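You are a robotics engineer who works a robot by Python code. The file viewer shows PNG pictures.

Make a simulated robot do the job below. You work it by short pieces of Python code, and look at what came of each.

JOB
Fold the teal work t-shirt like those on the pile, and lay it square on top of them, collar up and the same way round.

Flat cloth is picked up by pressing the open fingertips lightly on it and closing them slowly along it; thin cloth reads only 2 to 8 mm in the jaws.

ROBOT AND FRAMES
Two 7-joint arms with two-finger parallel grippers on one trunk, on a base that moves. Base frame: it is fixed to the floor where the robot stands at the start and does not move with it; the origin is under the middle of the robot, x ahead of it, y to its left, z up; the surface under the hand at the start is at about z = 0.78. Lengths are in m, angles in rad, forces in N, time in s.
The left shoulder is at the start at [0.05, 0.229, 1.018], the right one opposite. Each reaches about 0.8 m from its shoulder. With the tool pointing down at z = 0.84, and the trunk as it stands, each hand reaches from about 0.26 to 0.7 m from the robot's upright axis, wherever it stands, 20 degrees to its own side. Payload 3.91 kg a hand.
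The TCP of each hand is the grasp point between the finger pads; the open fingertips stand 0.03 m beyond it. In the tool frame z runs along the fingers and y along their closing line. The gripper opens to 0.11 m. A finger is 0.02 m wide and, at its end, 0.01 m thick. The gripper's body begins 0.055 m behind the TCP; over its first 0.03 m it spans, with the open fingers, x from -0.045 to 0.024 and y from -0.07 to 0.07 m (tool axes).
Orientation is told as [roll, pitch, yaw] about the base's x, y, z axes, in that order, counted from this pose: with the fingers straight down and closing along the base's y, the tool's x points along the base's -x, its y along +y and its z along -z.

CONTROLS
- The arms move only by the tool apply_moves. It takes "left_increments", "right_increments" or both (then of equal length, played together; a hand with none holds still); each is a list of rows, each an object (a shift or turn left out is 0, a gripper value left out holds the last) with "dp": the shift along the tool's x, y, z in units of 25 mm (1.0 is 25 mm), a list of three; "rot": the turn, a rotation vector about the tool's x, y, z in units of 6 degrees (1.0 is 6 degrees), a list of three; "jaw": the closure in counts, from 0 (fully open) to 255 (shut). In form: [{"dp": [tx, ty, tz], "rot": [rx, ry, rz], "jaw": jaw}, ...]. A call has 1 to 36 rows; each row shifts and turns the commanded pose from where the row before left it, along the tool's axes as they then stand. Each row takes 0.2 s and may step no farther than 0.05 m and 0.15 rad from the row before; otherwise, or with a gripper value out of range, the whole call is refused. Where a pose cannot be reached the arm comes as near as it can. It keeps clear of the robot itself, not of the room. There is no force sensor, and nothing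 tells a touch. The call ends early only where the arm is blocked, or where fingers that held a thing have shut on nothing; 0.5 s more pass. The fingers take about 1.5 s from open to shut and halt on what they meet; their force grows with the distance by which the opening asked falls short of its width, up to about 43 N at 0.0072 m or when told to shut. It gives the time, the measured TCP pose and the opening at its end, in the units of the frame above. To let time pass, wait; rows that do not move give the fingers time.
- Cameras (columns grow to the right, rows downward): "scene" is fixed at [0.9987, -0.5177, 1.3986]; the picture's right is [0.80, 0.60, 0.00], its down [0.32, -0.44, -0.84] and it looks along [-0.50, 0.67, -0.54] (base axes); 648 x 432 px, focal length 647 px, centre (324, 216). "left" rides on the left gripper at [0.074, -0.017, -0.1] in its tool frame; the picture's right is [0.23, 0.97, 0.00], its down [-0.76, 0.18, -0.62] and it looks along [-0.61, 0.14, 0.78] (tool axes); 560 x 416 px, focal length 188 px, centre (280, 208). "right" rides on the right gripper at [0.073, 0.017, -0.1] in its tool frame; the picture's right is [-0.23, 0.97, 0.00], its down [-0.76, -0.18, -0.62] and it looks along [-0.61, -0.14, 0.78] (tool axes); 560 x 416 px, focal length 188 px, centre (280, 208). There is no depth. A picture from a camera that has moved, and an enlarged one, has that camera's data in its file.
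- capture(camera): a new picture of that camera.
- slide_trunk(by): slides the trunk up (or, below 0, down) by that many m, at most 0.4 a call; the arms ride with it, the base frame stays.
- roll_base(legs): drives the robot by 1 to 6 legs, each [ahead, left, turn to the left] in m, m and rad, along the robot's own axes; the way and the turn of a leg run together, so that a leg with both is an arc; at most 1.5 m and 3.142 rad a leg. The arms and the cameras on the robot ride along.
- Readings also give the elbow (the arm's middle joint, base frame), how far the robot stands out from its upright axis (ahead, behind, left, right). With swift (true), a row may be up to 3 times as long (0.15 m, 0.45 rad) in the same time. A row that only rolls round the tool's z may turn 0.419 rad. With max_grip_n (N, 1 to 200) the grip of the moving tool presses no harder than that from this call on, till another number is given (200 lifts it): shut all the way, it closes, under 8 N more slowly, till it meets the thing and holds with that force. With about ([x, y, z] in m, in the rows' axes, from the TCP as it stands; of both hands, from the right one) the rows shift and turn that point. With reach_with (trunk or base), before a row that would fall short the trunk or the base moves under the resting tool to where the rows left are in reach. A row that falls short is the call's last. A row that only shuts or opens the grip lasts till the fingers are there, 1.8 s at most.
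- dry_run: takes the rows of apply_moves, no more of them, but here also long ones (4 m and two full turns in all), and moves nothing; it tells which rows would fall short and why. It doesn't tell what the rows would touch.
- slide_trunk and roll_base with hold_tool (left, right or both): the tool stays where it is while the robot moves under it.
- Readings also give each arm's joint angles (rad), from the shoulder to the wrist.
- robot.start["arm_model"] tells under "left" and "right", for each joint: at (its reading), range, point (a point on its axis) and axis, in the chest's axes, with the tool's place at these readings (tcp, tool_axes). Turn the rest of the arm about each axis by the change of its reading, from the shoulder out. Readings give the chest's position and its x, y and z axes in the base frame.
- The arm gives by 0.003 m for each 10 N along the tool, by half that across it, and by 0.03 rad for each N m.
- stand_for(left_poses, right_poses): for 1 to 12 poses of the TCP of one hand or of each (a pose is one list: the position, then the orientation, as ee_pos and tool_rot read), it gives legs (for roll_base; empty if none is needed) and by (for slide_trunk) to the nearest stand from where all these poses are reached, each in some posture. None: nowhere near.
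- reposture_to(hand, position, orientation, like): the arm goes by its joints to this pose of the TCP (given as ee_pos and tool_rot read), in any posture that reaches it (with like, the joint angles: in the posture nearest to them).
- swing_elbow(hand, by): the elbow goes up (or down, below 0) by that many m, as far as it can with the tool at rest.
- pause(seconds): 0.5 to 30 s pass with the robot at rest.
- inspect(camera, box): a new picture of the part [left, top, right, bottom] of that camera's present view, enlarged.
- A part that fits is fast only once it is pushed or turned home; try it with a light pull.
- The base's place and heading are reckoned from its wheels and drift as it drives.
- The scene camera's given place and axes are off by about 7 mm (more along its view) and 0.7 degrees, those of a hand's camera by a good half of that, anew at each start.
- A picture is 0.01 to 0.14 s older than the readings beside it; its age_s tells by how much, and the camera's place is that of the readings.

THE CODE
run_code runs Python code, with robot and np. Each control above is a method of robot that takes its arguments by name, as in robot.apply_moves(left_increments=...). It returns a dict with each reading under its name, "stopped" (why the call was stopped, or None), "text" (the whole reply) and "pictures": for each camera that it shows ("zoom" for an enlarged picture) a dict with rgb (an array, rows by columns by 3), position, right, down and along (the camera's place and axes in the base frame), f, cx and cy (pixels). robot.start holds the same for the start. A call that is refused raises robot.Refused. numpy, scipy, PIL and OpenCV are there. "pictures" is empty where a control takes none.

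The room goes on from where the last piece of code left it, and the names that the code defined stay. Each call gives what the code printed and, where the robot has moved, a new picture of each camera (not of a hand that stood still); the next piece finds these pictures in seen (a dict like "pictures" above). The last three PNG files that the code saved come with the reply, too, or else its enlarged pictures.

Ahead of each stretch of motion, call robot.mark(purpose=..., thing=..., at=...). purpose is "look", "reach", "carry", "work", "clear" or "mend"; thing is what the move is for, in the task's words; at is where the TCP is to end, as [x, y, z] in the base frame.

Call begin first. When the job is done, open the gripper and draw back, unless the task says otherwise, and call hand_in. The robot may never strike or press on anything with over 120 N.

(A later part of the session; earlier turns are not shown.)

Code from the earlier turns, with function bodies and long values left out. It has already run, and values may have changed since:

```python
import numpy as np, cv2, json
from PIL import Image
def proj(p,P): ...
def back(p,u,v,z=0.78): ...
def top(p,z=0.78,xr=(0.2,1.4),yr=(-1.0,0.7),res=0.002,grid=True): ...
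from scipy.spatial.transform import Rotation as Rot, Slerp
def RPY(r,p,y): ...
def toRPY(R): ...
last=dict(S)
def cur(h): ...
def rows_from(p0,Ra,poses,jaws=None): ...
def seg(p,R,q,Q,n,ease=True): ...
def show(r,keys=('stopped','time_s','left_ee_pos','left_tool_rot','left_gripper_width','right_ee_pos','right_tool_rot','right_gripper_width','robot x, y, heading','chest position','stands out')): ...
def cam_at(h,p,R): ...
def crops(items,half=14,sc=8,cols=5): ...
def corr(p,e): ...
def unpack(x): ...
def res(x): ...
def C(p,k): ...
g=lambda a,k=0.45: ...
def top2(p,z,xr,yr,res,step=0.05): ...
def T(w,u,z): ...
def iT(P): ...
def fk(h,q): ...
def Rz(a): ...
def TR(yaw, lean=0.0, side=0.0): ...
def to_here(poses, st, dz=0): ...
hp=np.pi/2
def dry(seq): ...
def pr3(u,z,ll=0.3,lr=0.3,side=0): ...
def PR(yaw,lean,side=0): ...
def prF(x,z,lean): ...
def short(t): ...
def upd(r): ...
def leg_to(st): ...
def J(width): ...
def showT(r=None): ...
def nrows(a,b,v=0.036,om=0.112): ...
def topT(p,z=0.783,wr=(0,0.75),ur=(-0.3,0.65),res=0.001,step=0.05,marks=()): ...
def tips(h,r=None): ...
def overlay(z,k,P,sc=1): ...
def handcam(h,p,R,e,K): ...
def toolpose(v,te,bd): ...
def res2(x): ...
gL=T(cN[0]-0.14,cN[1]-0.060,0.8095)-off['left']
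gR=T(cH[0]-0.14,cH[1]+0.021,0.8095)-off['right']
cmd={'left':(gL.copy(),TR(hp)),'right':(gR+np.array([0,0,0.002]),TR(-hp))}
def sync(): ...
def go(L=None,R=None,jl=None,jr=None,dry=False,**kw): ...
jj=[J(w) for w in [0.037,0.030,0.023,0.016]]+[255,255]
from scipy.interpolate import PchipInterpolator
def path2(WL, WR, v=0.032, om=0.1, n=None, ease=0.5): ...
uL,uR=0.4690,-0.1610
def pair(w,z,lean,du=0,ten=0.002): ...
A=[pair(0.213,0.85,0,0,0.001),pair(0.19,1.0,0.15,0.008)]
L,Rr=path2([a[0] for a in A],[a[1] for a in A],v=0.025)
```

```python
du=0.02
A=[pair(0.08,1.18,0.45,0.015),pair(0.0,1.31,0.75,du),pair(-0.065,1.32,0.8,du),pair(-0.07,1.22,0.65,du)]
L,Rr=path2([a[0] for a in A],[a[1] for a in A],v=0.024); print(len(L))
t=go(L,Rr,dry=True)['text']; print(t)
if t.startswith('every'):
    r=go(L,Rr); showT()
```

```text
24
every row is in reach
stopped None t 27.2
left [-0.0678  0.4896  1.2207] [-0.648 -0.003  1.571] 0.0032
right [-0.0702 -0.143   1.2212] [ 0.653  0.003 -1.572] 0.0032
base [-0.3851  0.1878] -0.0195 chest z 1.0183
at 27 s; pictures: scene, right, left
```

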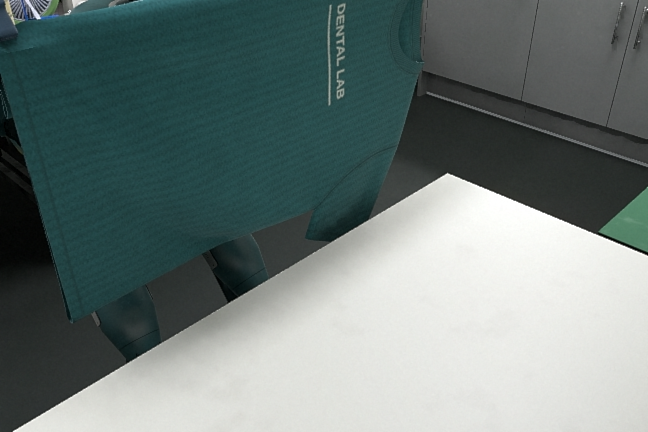

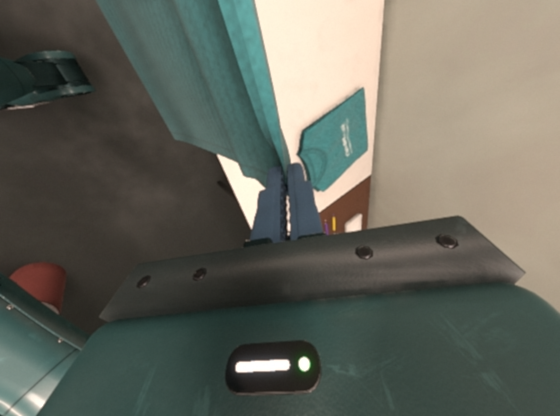

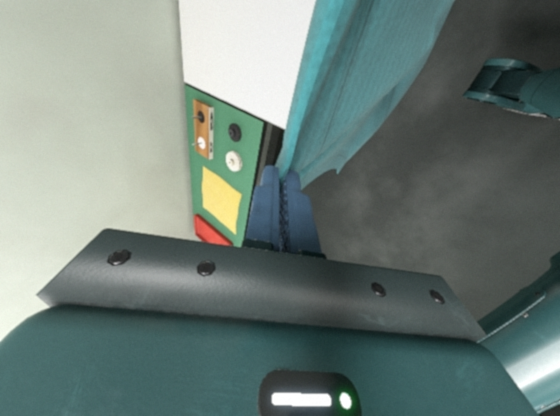

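```python
def drive(legs,**kw):
    old={h:cur(h) for h in cmd}; b0=list(last['robot x, y, heading'])
    r=upd(robot.roll_base(legs=legs,**kw)); sync()
    if r['stopped']: print(r['text'])
    return r
A=[pair(-0.055,1.09,0.45,du)]
L,Rr=path2([a[0] for a in A],[a[1] for a in A],v=0.026)
t=go(L,Rr,dry=True)['text']; print(t)
if t.startswith('every'):
    r=go(L,Rr); showT()
    r=drive([[0.205,0.0,0.0]]); showT()
```

```text
every row is in reach
stopped None t 31.5
left [-0.0531  0.4902  1.0906] [-0.45  -0.002  1.575] 0.0032
right [-0.0551 -0.1426  1.0916] [ 4.560e-01  1.000e-03 -1.569e+00] 0.0032
base [-0.3851  0.1878] -0.0195 chest z 1.0197
stopped None t 33.5
left [0.1525 0.4867 1.0912] [-0.452 -0.002  1.575] 0.0032
right [ 0.1515 -0.1465  1.0917] [ 0.455  0.002 -1.567] 0.0032
base [-0.1791  0.1853] -0.0175 chest z 1.0193
at 34 s; pictures: scene, right, left
```

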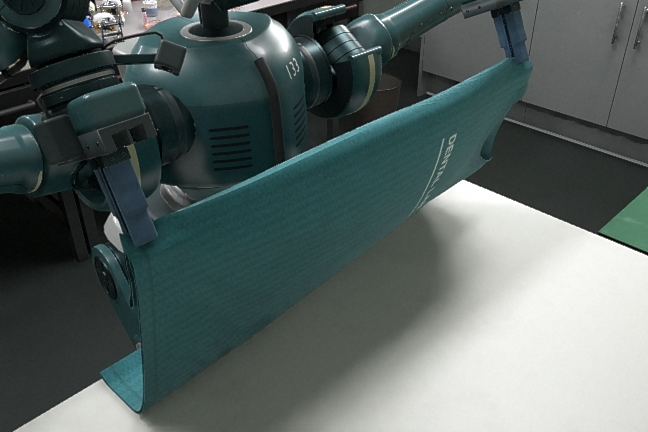

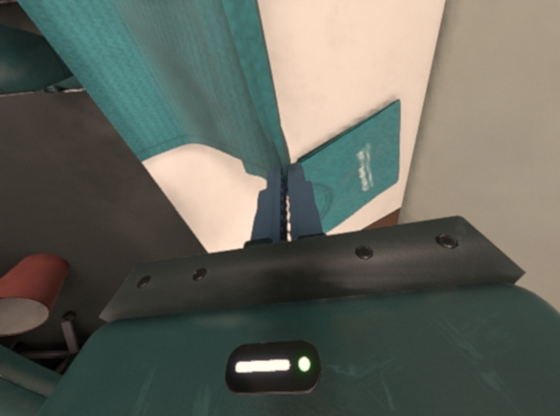

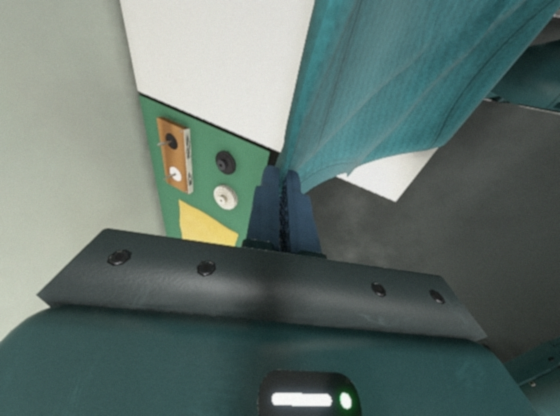

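```python
uL,uR=0.4665,-0.1625
A=[pair(0.30,0.955,0.35,du),pair(0.42,0.845,0.28,du),pair(0.50,0.821,0.25,du)]
L,Rr=path2([a[0] for a in A],[a[1] for a in A],v=0.022); print(len(L))
t=go(L,Rr,dry=True)['text']; print(t)
if t.startswith('every'):
    r=go(L,Rr); showT()
```

```text
22
every row is in reach
stopped None t 40.2
left [0.4998 0.4885 0.8215] [-0.25  -0.002  1.573] 0.0032
right [ 0.5006 -0.1445  0.8233] [ 0.255 -0.005 -1.571] 0.0032
base [-0.1797  0.1808] -0.0145 chest z 1.0188
at 40 s; pictures: scene, right, left
```

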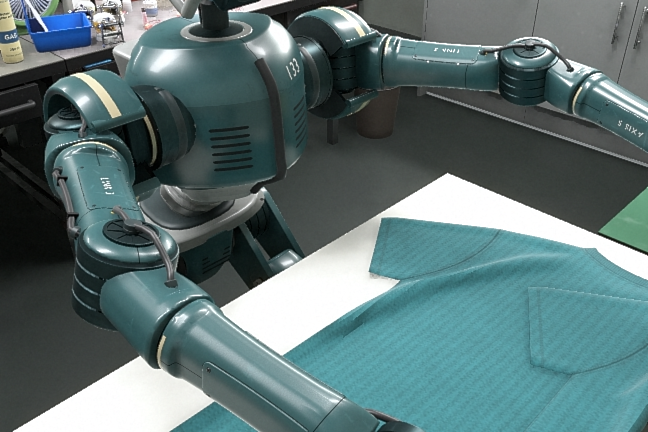

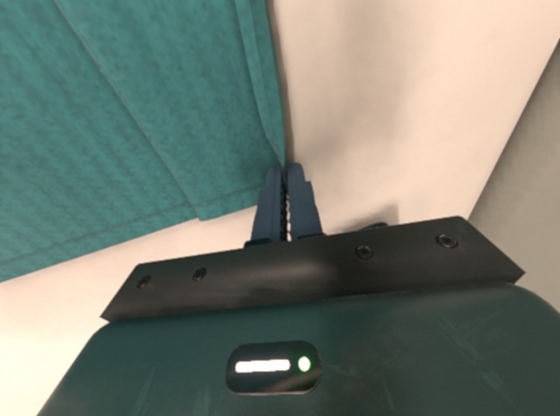

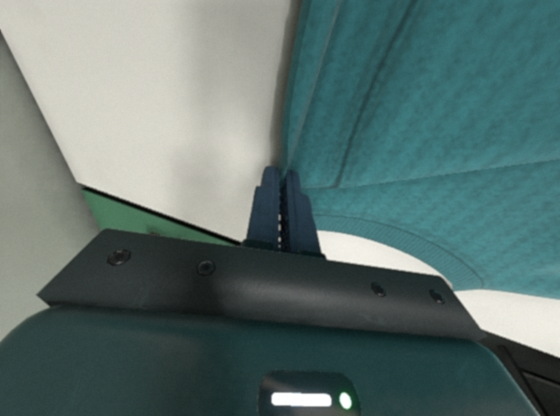

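```python
a=topT(C(seen['scene'],'scene'),wr=(-0.05,0.6),ur=(-0.25,0.62),res=0.0009)
Image.fromarray(a).save('a.png')
a=topT(C(seen['left'],'left'),wr=(0.1,0.65),ur=(0.35,0.65),res=0.0007); b=topT(C(seen['right'],'right'),wr=(0.1,0.65),ur=(-0.3,0.0),res=0.0007)
Image.fromarray(np.hstack([a,b[:,:a.shape[1]]])).save('b.png')
z=robot.inspect(camera='scene',box=[330,190,648,402])['pictures']['zoom']; Image.fromarray(z['rgb']).save('c.png')
```

```text
at 40 s; pictures: a.png, b.png, c.png
```

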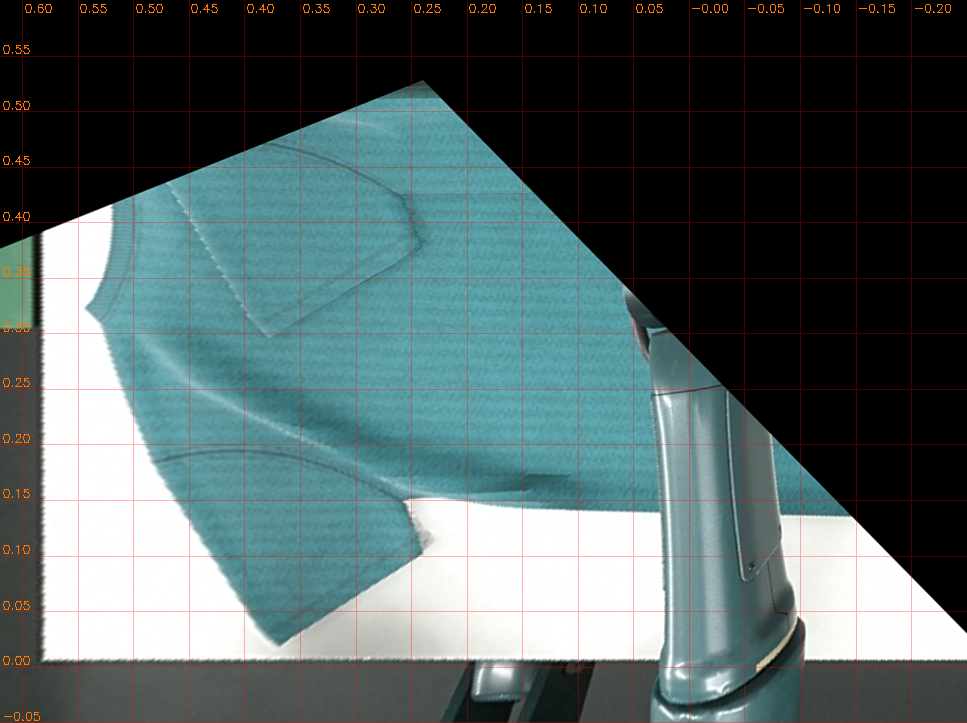

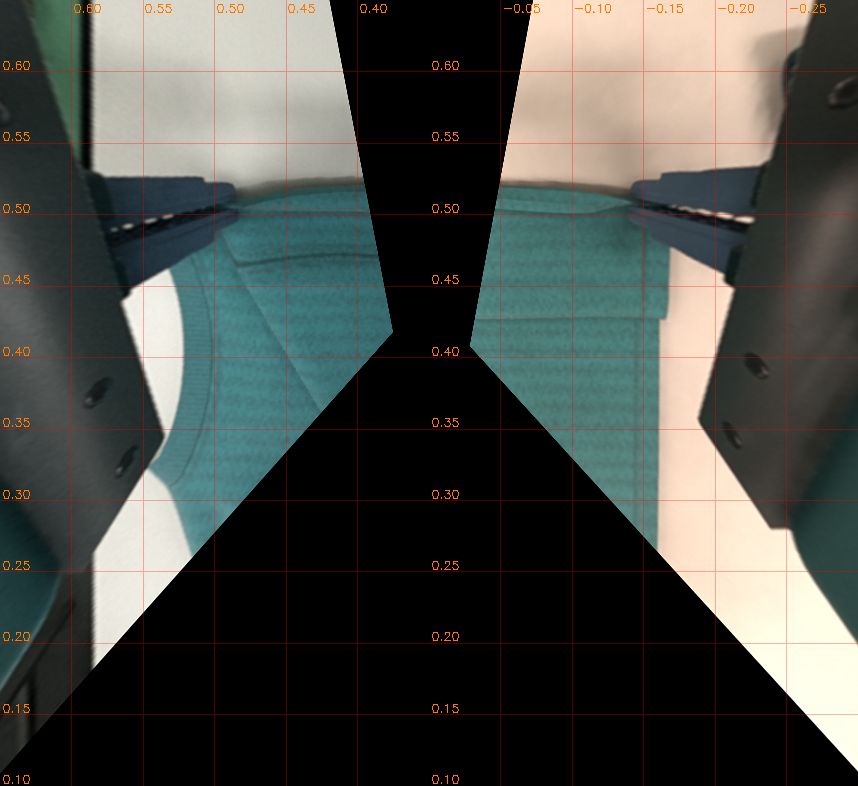

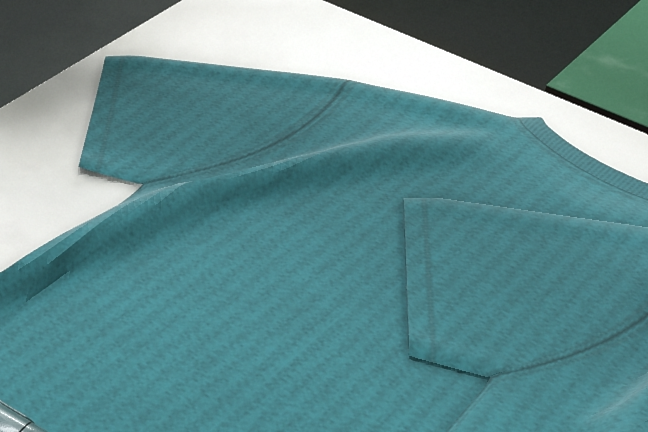

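```python
ZL,ZR=0.8112,0.8140   # told TCP heights at touch on one layer
def rel(w,z,lean): return pair(w,z,lean,du)
pL=np.array([0.056,0.362]); pR=np.array([0.165,-0.140])
def fold2(a,hk=0.85,eL=0.465,eR=0.335,lean_end=0.1):
    out=[]
    for p,e,z0,yaw,k in((pL,eL,ZL,hp,1),(pR,eR,ZR,-hp,0)):
        c=(p[0]+e)/2; Rr_=(e-p[0])/2; s=np.sin(a)
        x=-np.cos(a); 
        out.append((T(c+Rr_*x,p[1],z0+hk*Rr_*s**1.25+0.012*a/np.pi),TR(yaw,k*lean_end*a/np.pi)))
    return out
A=[rel(0.512,0.824,0.28),rel(0.51,0.88,0.25),((T(0.25,0.40,0.90),TR(hp)),(T(0.3,-0.14,0.89),TR(-hp))),((T(*pL,0.85),TR(hp)),(T(*pR,0.85),TR(-hp)))]+[fold2(a) for a in np.linspace(0,np.pi,7)]
print(go([a[0] for a in A],[a[1] for a in A],dry=True)['text'])
```

```text
left hand would fall short: row 4, 5, 6 (row 4: joint 4 at its end (1 is at the shoulder); short by 0.042 m and 0.0 rad; another posture of the arm reaches the last pose; with reach_with the robot looks for a place from which the rows are in reach)
at 40 s; pictures: scene
```

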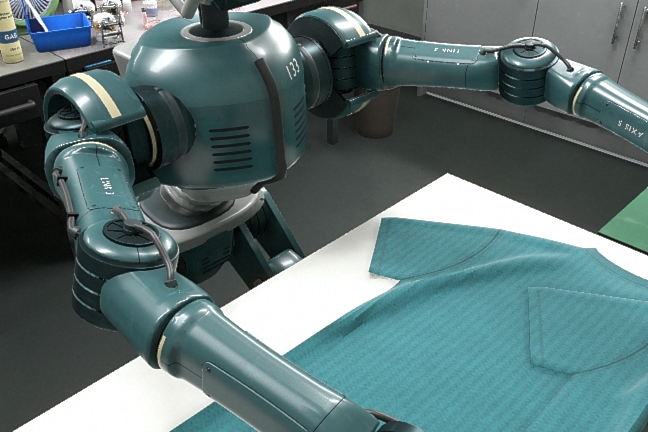

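```python
for st in [(-0.20,-0.04,0),(-0.22,0.0,0),(-0.24,0.05,0),(-0.21,-0.07,0)]:
    B=[((T(0.25,0.40+st[1]-0.18,0.90),TR(hp)),(T(0.3,-0.14+st[1]-0.18,0.89),TR(-hp))),((T(*pL,0.85),TR(hp)),(T(*pR,0.85),TR(-hp)))]+[fold2(a,lean_end=0.3) for a in np.linspace(0,np.pi,7)]
    print(st,short(dry([(st,b) for b in B])))
```

```text
(-0.2, -0.04, 0) OK
(-0.22, 0.0, 0) OK
(-0.24, 0.05, 0) OK
(-0.21, -0.07, 0) OK
at 40 s; pictures: scene
```

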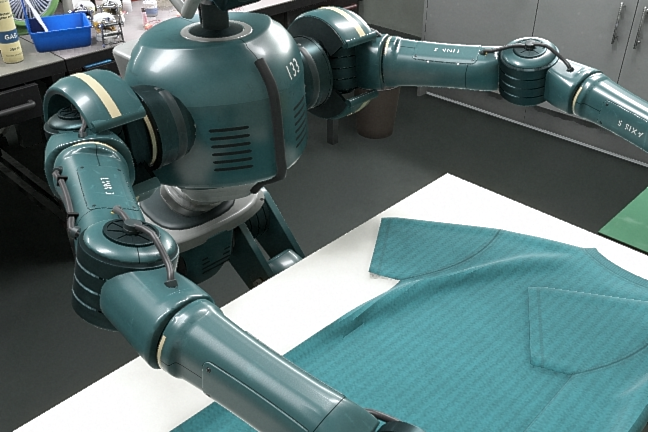

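```python
robot.mark(purpose='clear',thing='teal work t-shirt, far fold',at=[float(a) for a in T(0.40,0.50,0.95)])
L0,R0_=path2([rel(0.514,0.823,0.28)[0]],[rel(0.514,0.823,0.28)[1]],n=3,ease=0)
save=dict(cmd); cmd['left'],cmd['right']=L0[-1],R0_[-1]
L1,R1=path2([rel(0.518,0.87,0.28)[0],(T(0.40,0.50,0.95),TR(hp,0.15))],[rel(0.518,0.87,0.28)[1],(T(0.42,-0.09,0.95),TR(-hp,0.15))],v=0.03); cmd.update(save)
L=L0+L1; Rr=R0_+R1
jj=[J(0.016),J(0.028),J(0.04)]+[J(0.04)]*len(L1)
t=go(L,Rr,jj,jj,dry=True)['text']; print(t)
if t.startswith('every'):
    r=go(L,Rr,jj,jj); showT()
    a=topT(C(r['pictures']['left'],'left'),wr=(0.0,0.65),ur=(0.3,0.65),res=0.0008); b=topT(C(r['pictures']['right'],'right'),wr=(0.0,0.65),ur=(-0.3,0.05),res=0.0008)
    Image.fromarray(np.hstack([a,b])).save('b.png')
```

```text
every row is in reach
stopped None t 43.0
left [0.399  0.4998 0.9503] [-0.154 -0.003  1.575] 0.04
right [ 0.4203 -0.0904  0.9507] [ 0.153 -0.003 -1.574] 0.04
base [-0.1797  0.1808] -0.0145 chest z 1.0193
Traceback (most recent call last):
  File "code30", line 11, in <module>
    a=topT(C(r['pictures']['left'],'left'),wr=(0.0,0.65),ur=(0.3,0.65),res=0.0008); b=topT(C(r['pictures']['right'],'right'),wr=(0.0,0.65),ur=(-0.3,0.05),res=0.0008)
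             ~~~~~~~~~~~~~^^^^^^^^
KeyError: 'left'
at 43 s; pictures: scene, right, left
```

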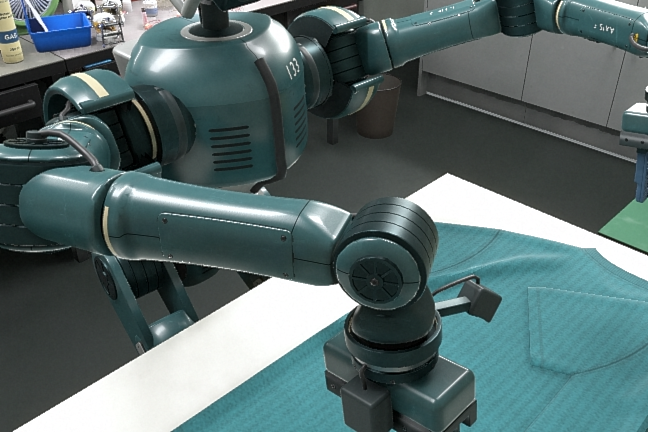

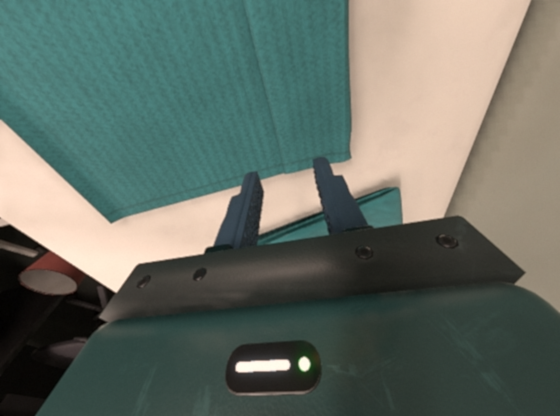

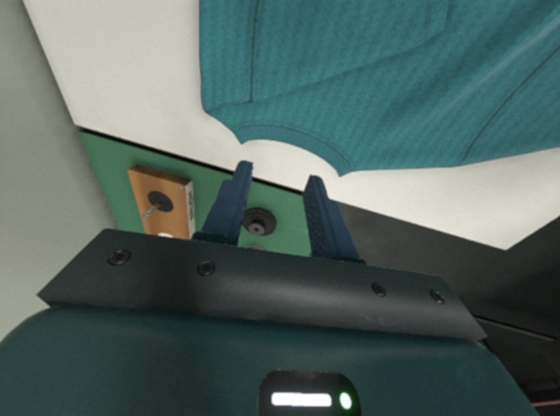

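```python
P3={k:dict(v) for k,v in seen.items()}
a=topT(C(seen['left'],'left'),wr=(0.0,0.65),ur=(0.3,0.65),res=0.0007); b=topT(C(seen['right'],'right'),wr=(0.0,0.65),ur=(-0.3,0.05),res=0.0007)
Image.fromarray(np.hstack([a,b])).save('b.png')
```

```text
at 43 s; pictures: b.png
```

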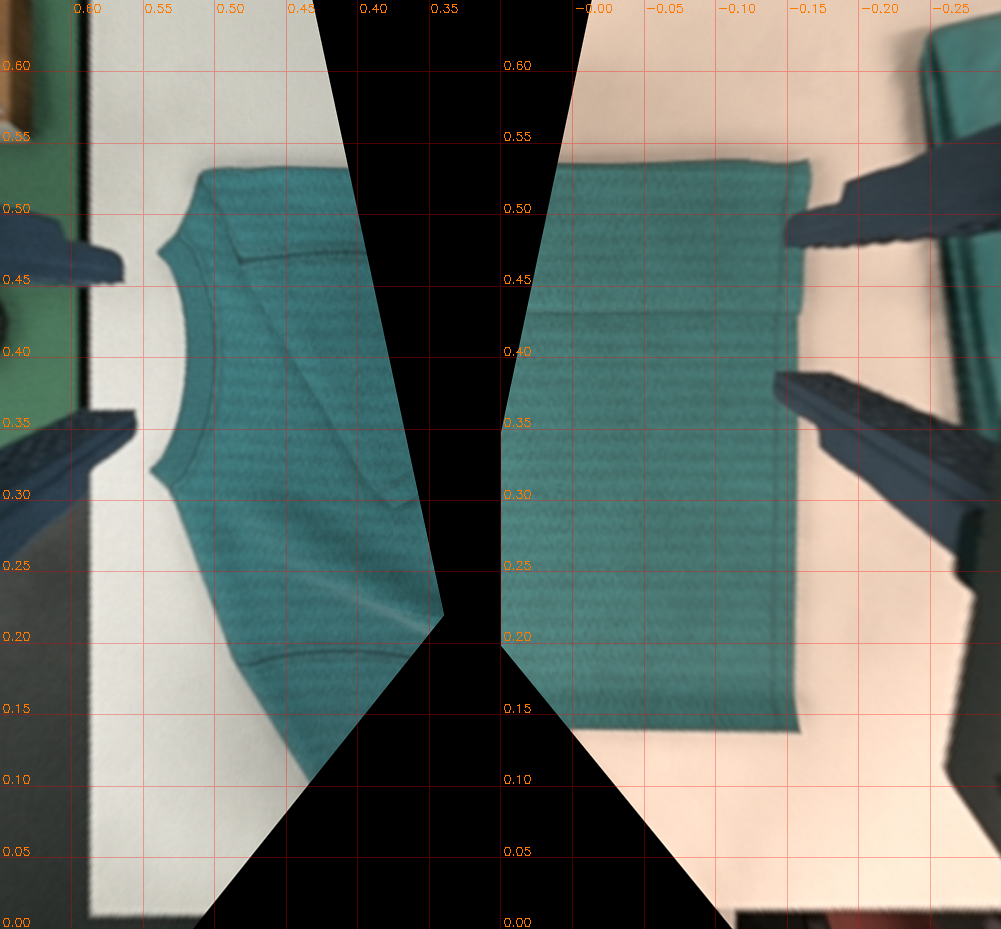

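```python
robot.mark(purpose='reach',thing='teal work t-shirt, near sleeve tip and near hem corner',at=[float(a) for a in T(*pL,ZL)])
st=(-0.22,0.0,-0.0145); b=iT(list(last['robot x, y, heading'][:2])+[0]); dw,duu=st[0]-b[0],st[1]-b[1]
L,Rr=path2([(T(pL[0]+0.01-dw,pL[1]-duu,0.885),TR(hp))],[(T(pR[0]+0.01-dw,pR[1]-duu,0.885),TR(-hp))],v=0.036)
t=go(L,Rr,dry=True)['text']; print(t)
if t.startswith('every'):
    r=go(L,Rr); r=drive([leg_to(st)]); showT()
def tv(wr=(0,0.45),ul=(0.25,0.6),ur=(-0.3,0.05),res=0.0007,marks=(),z=0.783,name='b.png'):
    pl=robot.capture(camera='left')['pictures']['left']; pr=robot.capture(camera='right')['pictures']['right']
    a=topT(C(pl,'left'),z,wr=wr,ur=ul,res=res,marks=marks); b=topT(C(pr,'right'),z,wr=wr,ur=ur,res=res,marks=marks)
    Image.fromarray(np.hstack([a,b])).save(name)
tv(wr=(-0.03,0.45),marks=[pL,pR])
```

```text
every row is in reach
stopped None t 47.8
left [0.0647 0.3592 0.8853] [-0.004  0.     1.576] 0.04
right [ 0.177  -0.142   0.8859] [ 0.006  0.    -1.569] 0.04
base [-0.2221 -0.0029] -0.0145 chest z 1.0202
at 48 s; pictures: scene, right, left, b.png
```

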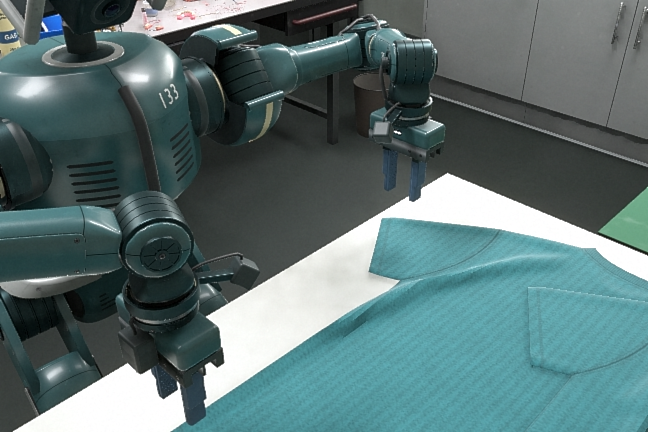

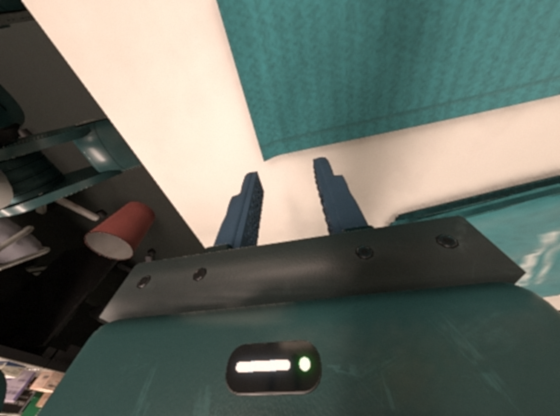

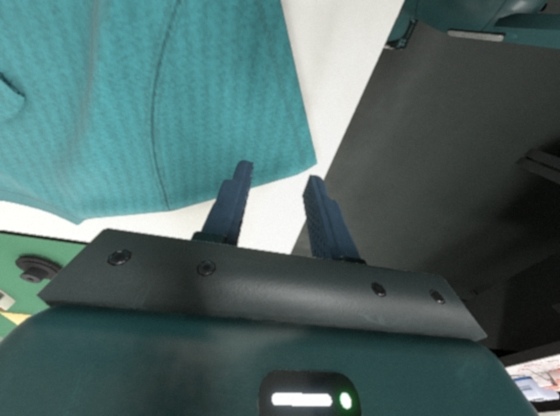

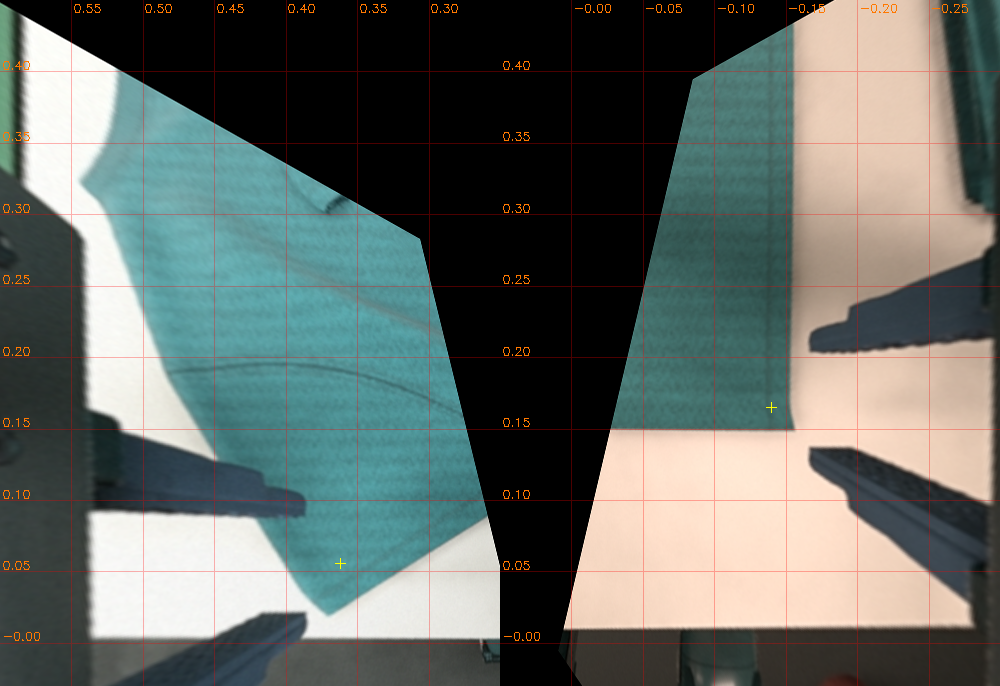

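```python
pL=np.array([0.056,0.363]); pR=np.array([0.179,-0.133])
L,Rr=path2([(T(*pL,0.8095),TR(hp))],[(T(*pR,0.811),TR(-hp))],v=0.016,ease=0.8)
r=go(L,Rr); showT()
```

```text
stopped None t 49.4
left [0.0559 0.3621 0.812 ] [-0.003  0.002  1.567] 0.0397
right [ 0.1789 -0.1335  0.8131] [ 0.003  0.002 -1.569] 0.04
base [-0.2221 -0.0032] -0.0145 chest z 1.0207
at 49 s; pictures: scene, right, left
```

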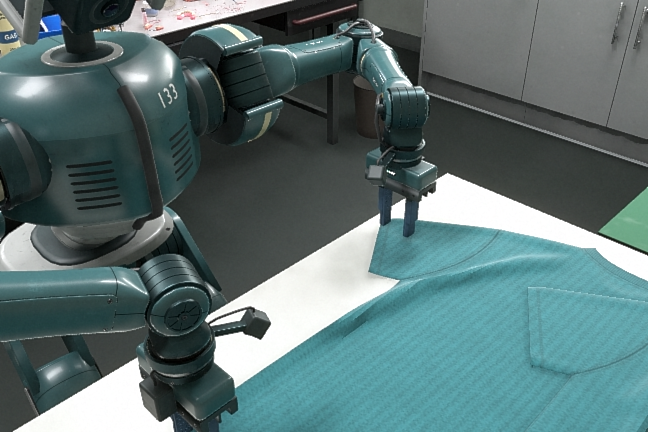

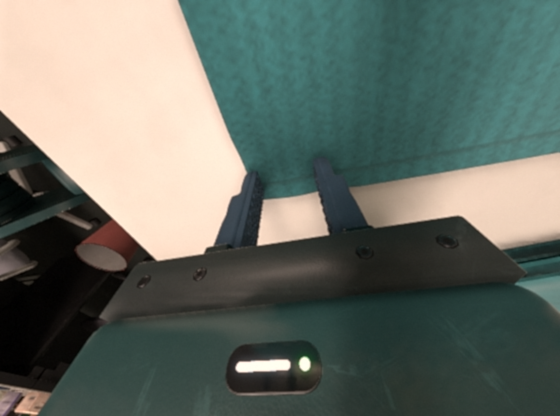

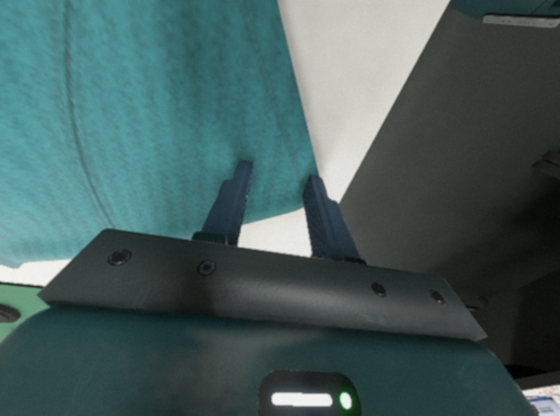

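```python
robot.mark(purpose='work',thing='teal work t-shirt: pinch the near side and fold it in',at=[float(a) for a in T(0.455,0.363,0.825)])
jj=[J(0.028),J(0.016),255]
r=go([cmd['left']]*3,[cmd['right']]*3,jj,jj); showT()
z=robot.inspect(camera='scene',box=[340,180,460,260])
```

```text
stopped None t 51.7
left [0.0558 0.3622 0.812 ] [-0.003  0.     1.571] 0.0022
right [ 0.179  -0.1328  0.8132] [ 0.     0.002 -1.569] 0.0032
base [-0.2221 -0.0031] -0.0145 chest z 1.0203
at 52 s; pictures: scene, right, left, 119_zoom.png
```

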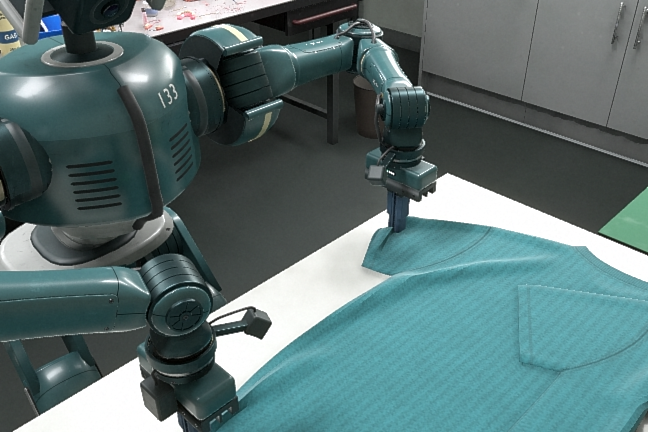

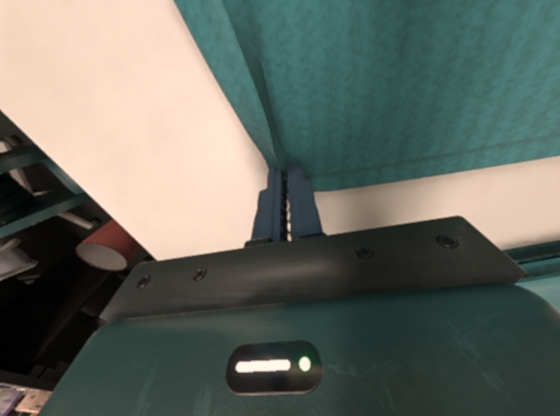

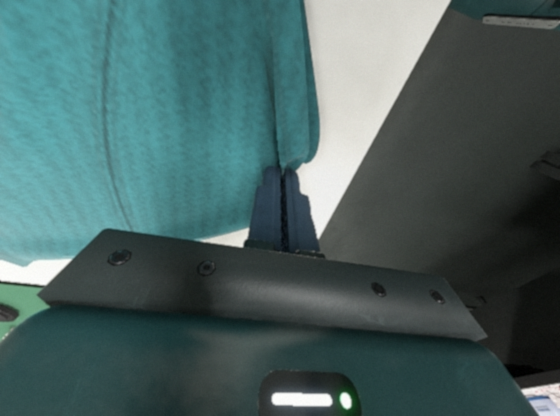

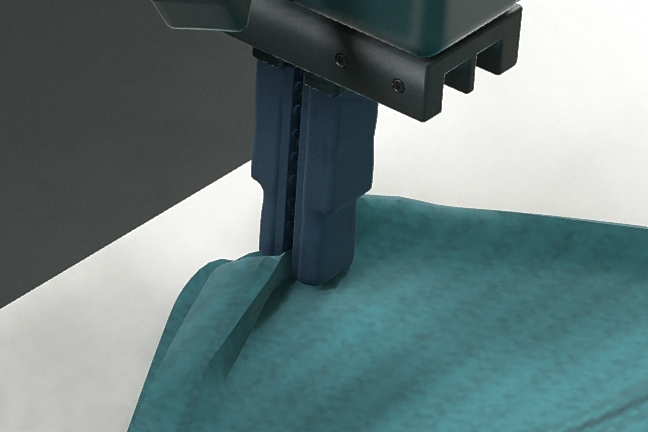

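```python
sc_=C(seen['scene'],'scene')
for nm,uv in [('neck',(583.5,246)),('tip1',(519,285))]: print(nm,iT(back(sc_,*uv,0.783)).round(3))
for nm,uv in [('neck old',(595,248)),('tip1 old',(529,287))]: print(nm,iT(back(sc_,*uv,0.783)).round(3))
ZL,ZR=0.812,0.813
def fold2(a,hk=0.85,eL=0.433,eR=0.306,lean_end=0.15):
    out=[]
    for p,e,z0,yaw,k in((pL,eL,ZL,hp,1),(pR,eR,ZR,-hp,0)):
        c=(p[0]+e)/2; Rr_=(e-p[0])/2; s=max(np.sin(a),0); x=-np.cos(a)
        out.append((T(c+Rr_*x,p[1],z0+(hk*Rr_+0.005)*s**1.5+0.014*a/np.pi),TR(yaw,k*lean_end*a/np.pi)))
    return out
A=[fold2(a) for a in np.linspace(0,0.6*np.pi,6)[1:]]
L,Rr=path2([a[0] for a in A],[a[1] for a in A],v=0.022)
t=go(L,Rr,dry=True)['text']; print(t)
if t.startswith('every'):
    r=go(L,Rr); showT()
```

```text
neck [0.306 0.536 0.783]
tip1 [0.284 0.373 0.783]
neck old [0.322 0.543 0.783]
tip1 old [0.297 0.379 0.783]
every row is in reach
stopped None t 55.6
left [0.303  0.3627 0.9727] [-9.100e-02 -1.000e-03  1.569e+00] 0.0022
right [ 0.2625 -0.1333  0.8754] [-0.004  0.    -1.571] 0.0032
base [-0.2221 -0.0031] -0.0145 chest z 1.0205
at 56 s; pictures: scene, right, left
```

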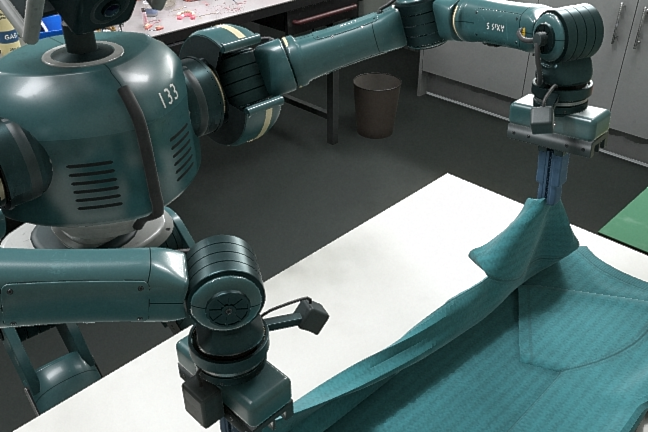

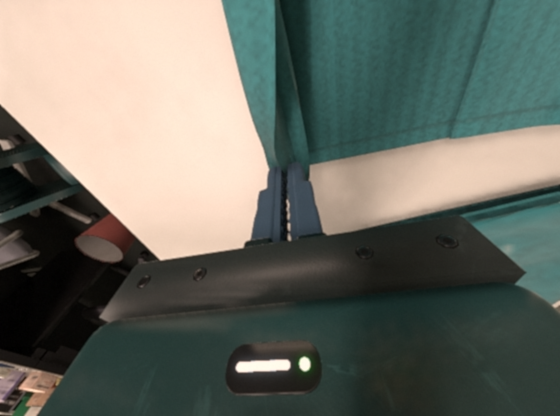

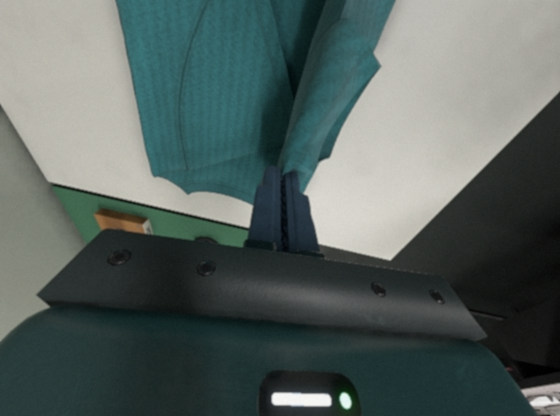

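```python
A=[fold2(a) for a in np.linspace(0.6*np.pi,np.pi,5)[1:]]
L,Rr=path2([a[0] for a in A],[a[1] for a in A],v=0.022)
t=go(L,Rr,dry=True)['text']; print(t)
if t.startswith('every'):
    r=go(L,Rr); showT()
    s_=robot.capture(camera='scene')['pictures']['scene']
    Image.fromarray(topT(C(s_,'scene'),0.786,wr=(0.1,0.6),ur=(-0.25,0.62),res=0.0009)).save('a.png')
    tv(wr=(0.15,0.6),z=0.786)
```

```text
every row is in reach
stopped None t 59.2
left [0.4334 0.3633 0.8258] [-0.147  0.     1.569] 0.0022
right [ 0.3054 -0.1334  0.827 ] [-0.004 -0.002 -1.569] 0.0032
base [-0.2221 -0.0031] -0.0145 chest z 1.021
at 59 s; pictures: scene, right, left, a.png, b.png
```

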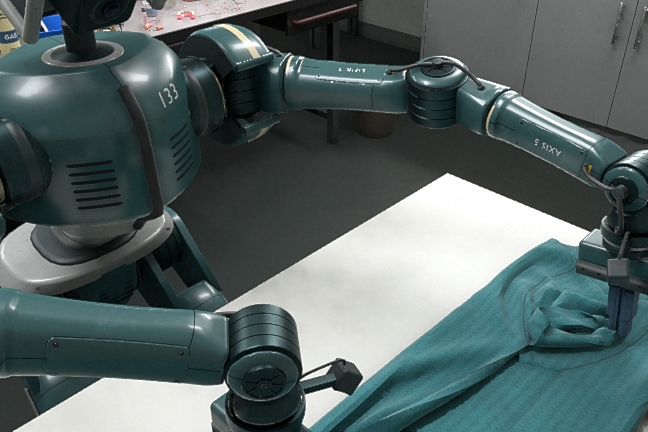

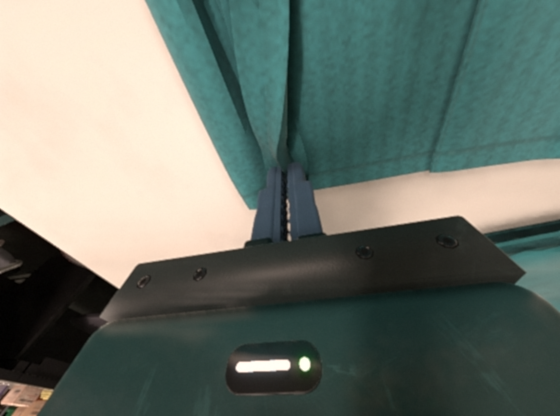

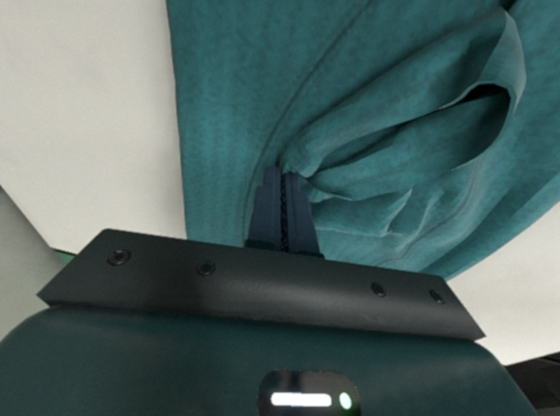

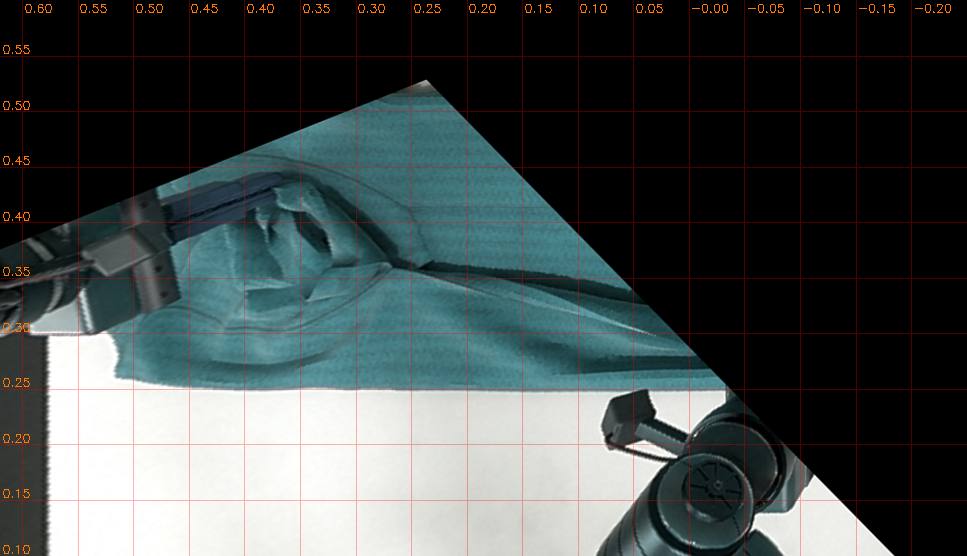

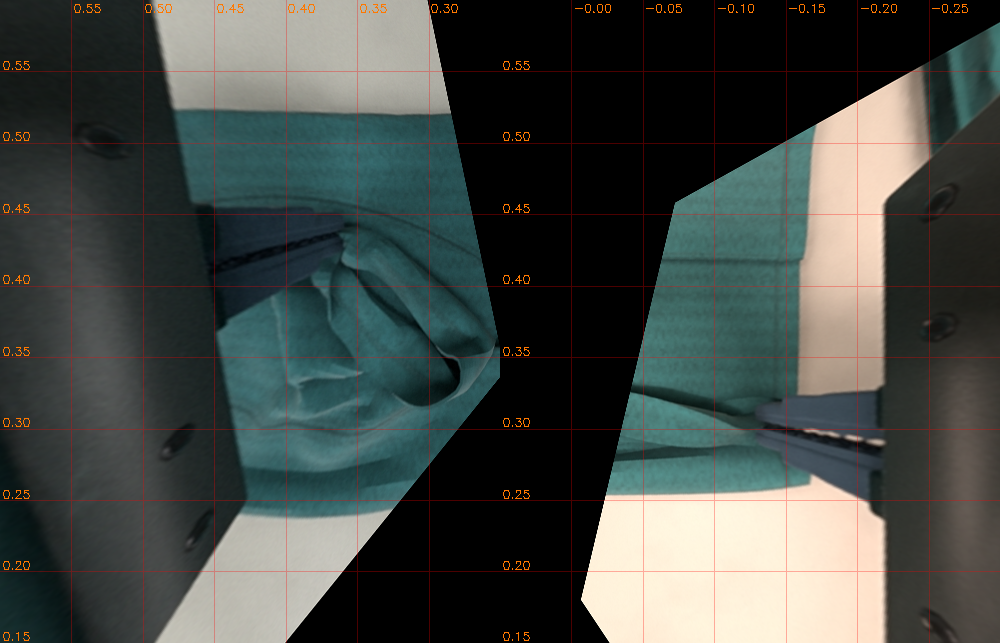

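```python
z=robot.inspect(camera='scene',box=[490,250,648,370])
z=robot.inspect(camera='left',box=[250,0,560,290])
```

```text
at 59 s; pictures: 130_zoom.png, 131_zoom.png
```

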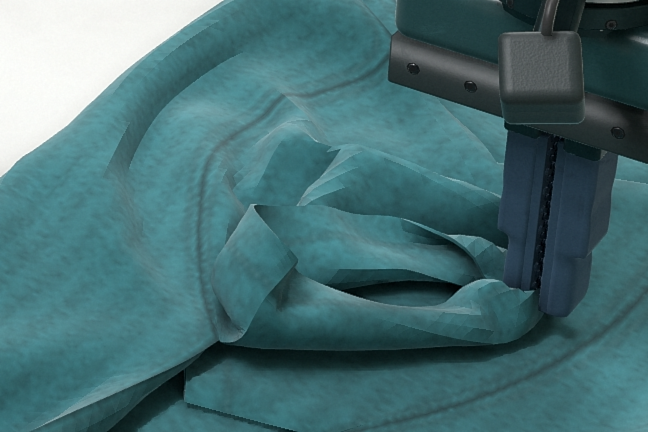

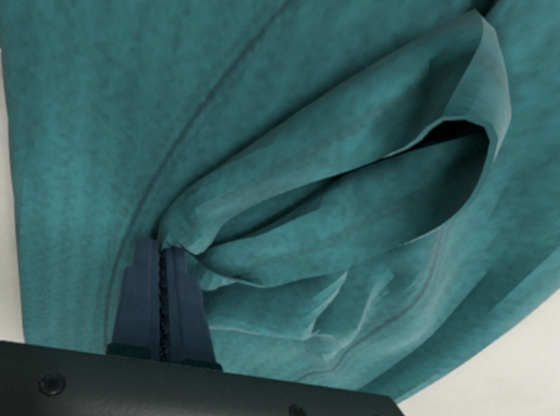

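```python
def chain(*parts):
    # parts: (WL,WR,kwargs,jawL,jawR) -> rows joined
    save=dict(cmd); L=[];Rr=[];jl=[];jr=[]
    for WL,WR,kw,a,b in parts:
        l,r_=path2(WL,WR,**kw); n=len(l); L+=l; Rr+=r_; cmd['left'],cmd['right']=l[-1],r_[-1]
        f=lambda a:([None]*n if a is None else (list(a)+[a[-1]]*n)[:n]); jl+=f(a); jr+=f(b)
    cmd.update(save); return L,Rr,jl,jr
def run(L,Rr,jl=None,jr=None,**kw):
    t=go(L,Rr,jl,jr,dry=True)['text']
    if not t.startswith('every'): print('NOT RUN',t); return None
    r=go(L,Rr,jl,jr,**kw); showT(); return r
robot.mark(purpose='clear',thing='teal work t-shirt, near fold',at=[float(a) for a in T(0.42,0.30,0.95)])
jo=[J(0.016),J(0.028),J(0.04)]
r=run(*chain(([(T(0.452,0.363,0.826),TR(hp,0.2))],[(T(0.322,-0.133,0.828),TR(-hp))],dict(n=3,ease=0),jo,jo),
 ([(T(0.47,0.36,0.86),TR(hp,0.25)),(T(0.42,0.30,0.95),TR(hp,0.1))],[(T(0.335,-0.133,0.865),TR(-hp)),(T(0.37,-0.12,0.95),TR(-hp))],dict(v=0.026),None,None)))
s_=robot.capture(camera='scene')['pictures']['scene']
Image.fromarray(topT(C(s_,'scene'),0.786,wr=(0.1,0.6),ur=(-0.25,0.62),res=0.0009)).save('a.png')
tv(wr=(0.15,0.6),z=0.786,ul=(0.2,0.6))
```

```text
stopped None t 62.2
left [0.4209 0.3005 0.9497] [-0.096 -0.002  1.571] 0.0403
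right [ 0.3694 -0.1203  0.9491] [-0.004 -0.002 -1.571] 0.0397
base [-0.2221 -0.0031] -0.0145 chest z 1.0204
at 62 s; pictures: scene, right, left, a.png, b.png
```

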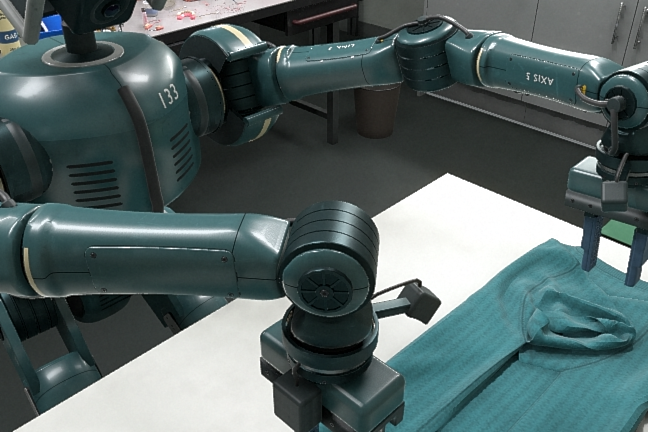

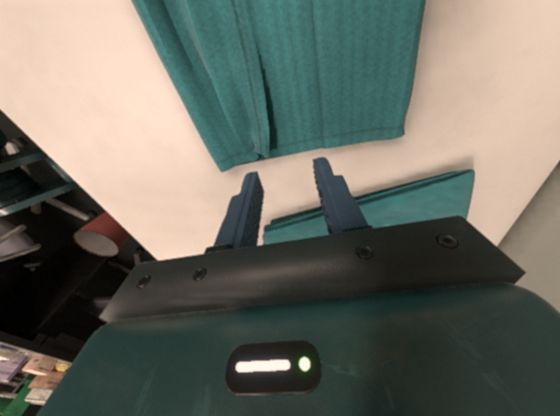

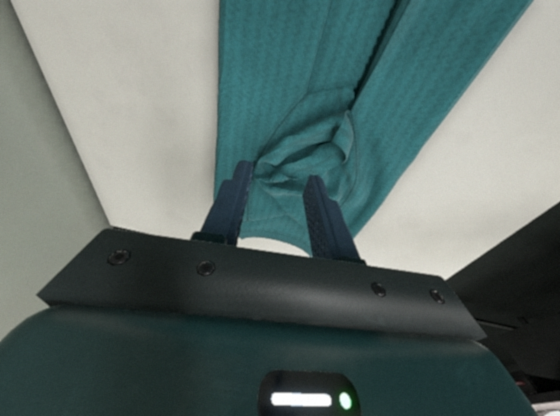

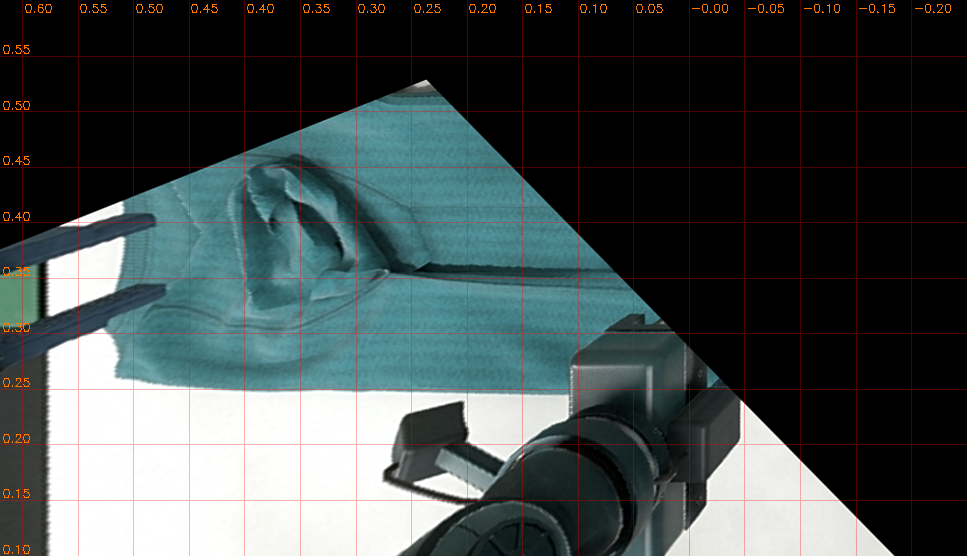

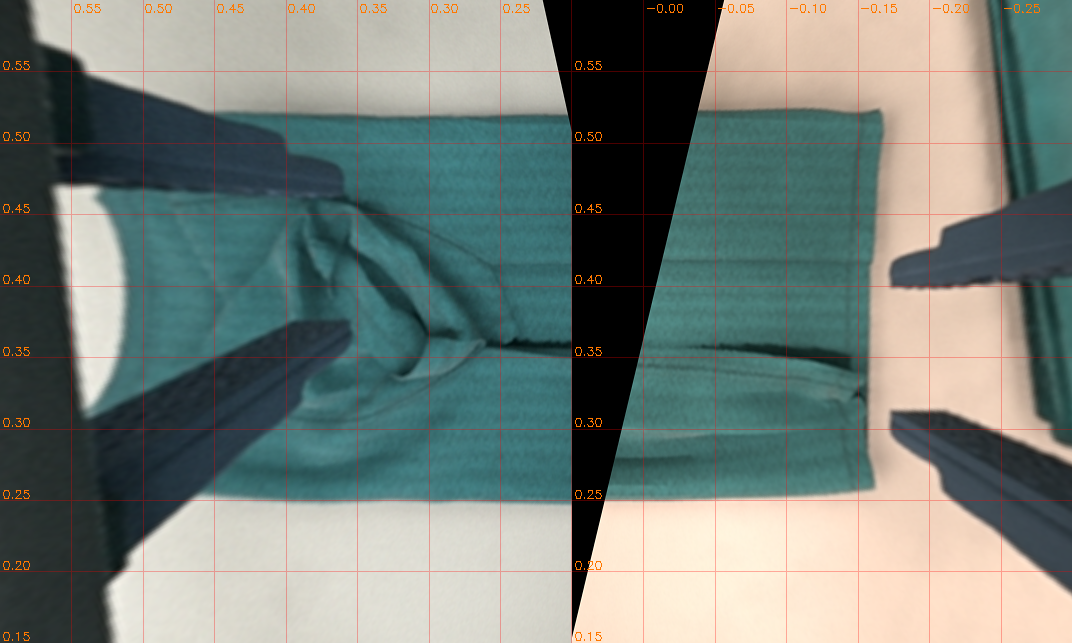

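```python
zS=robot.inspect(camera='scene',box=[505,265,648,365])['pictures']['zoom']
zL_=robot.inspect(camera='left',box=[230,75,390,215])['pictures']['zoom']
zR_=robot.inspect(camera='right',box=[200,85,330,185])['pictures']['zoom']
for n_,z in (('a',zS),('b',zL_),('c',zR_)): Image.fromarray(cv2.resize(g(z['rgb'],0.75),None,fx=1.7,fy=1.7,interpolation=cv2.INTER_CUBIC)).save(n_+'.png')
```

```text
at 62 s; pictures: a.png, b.png, c.png
```

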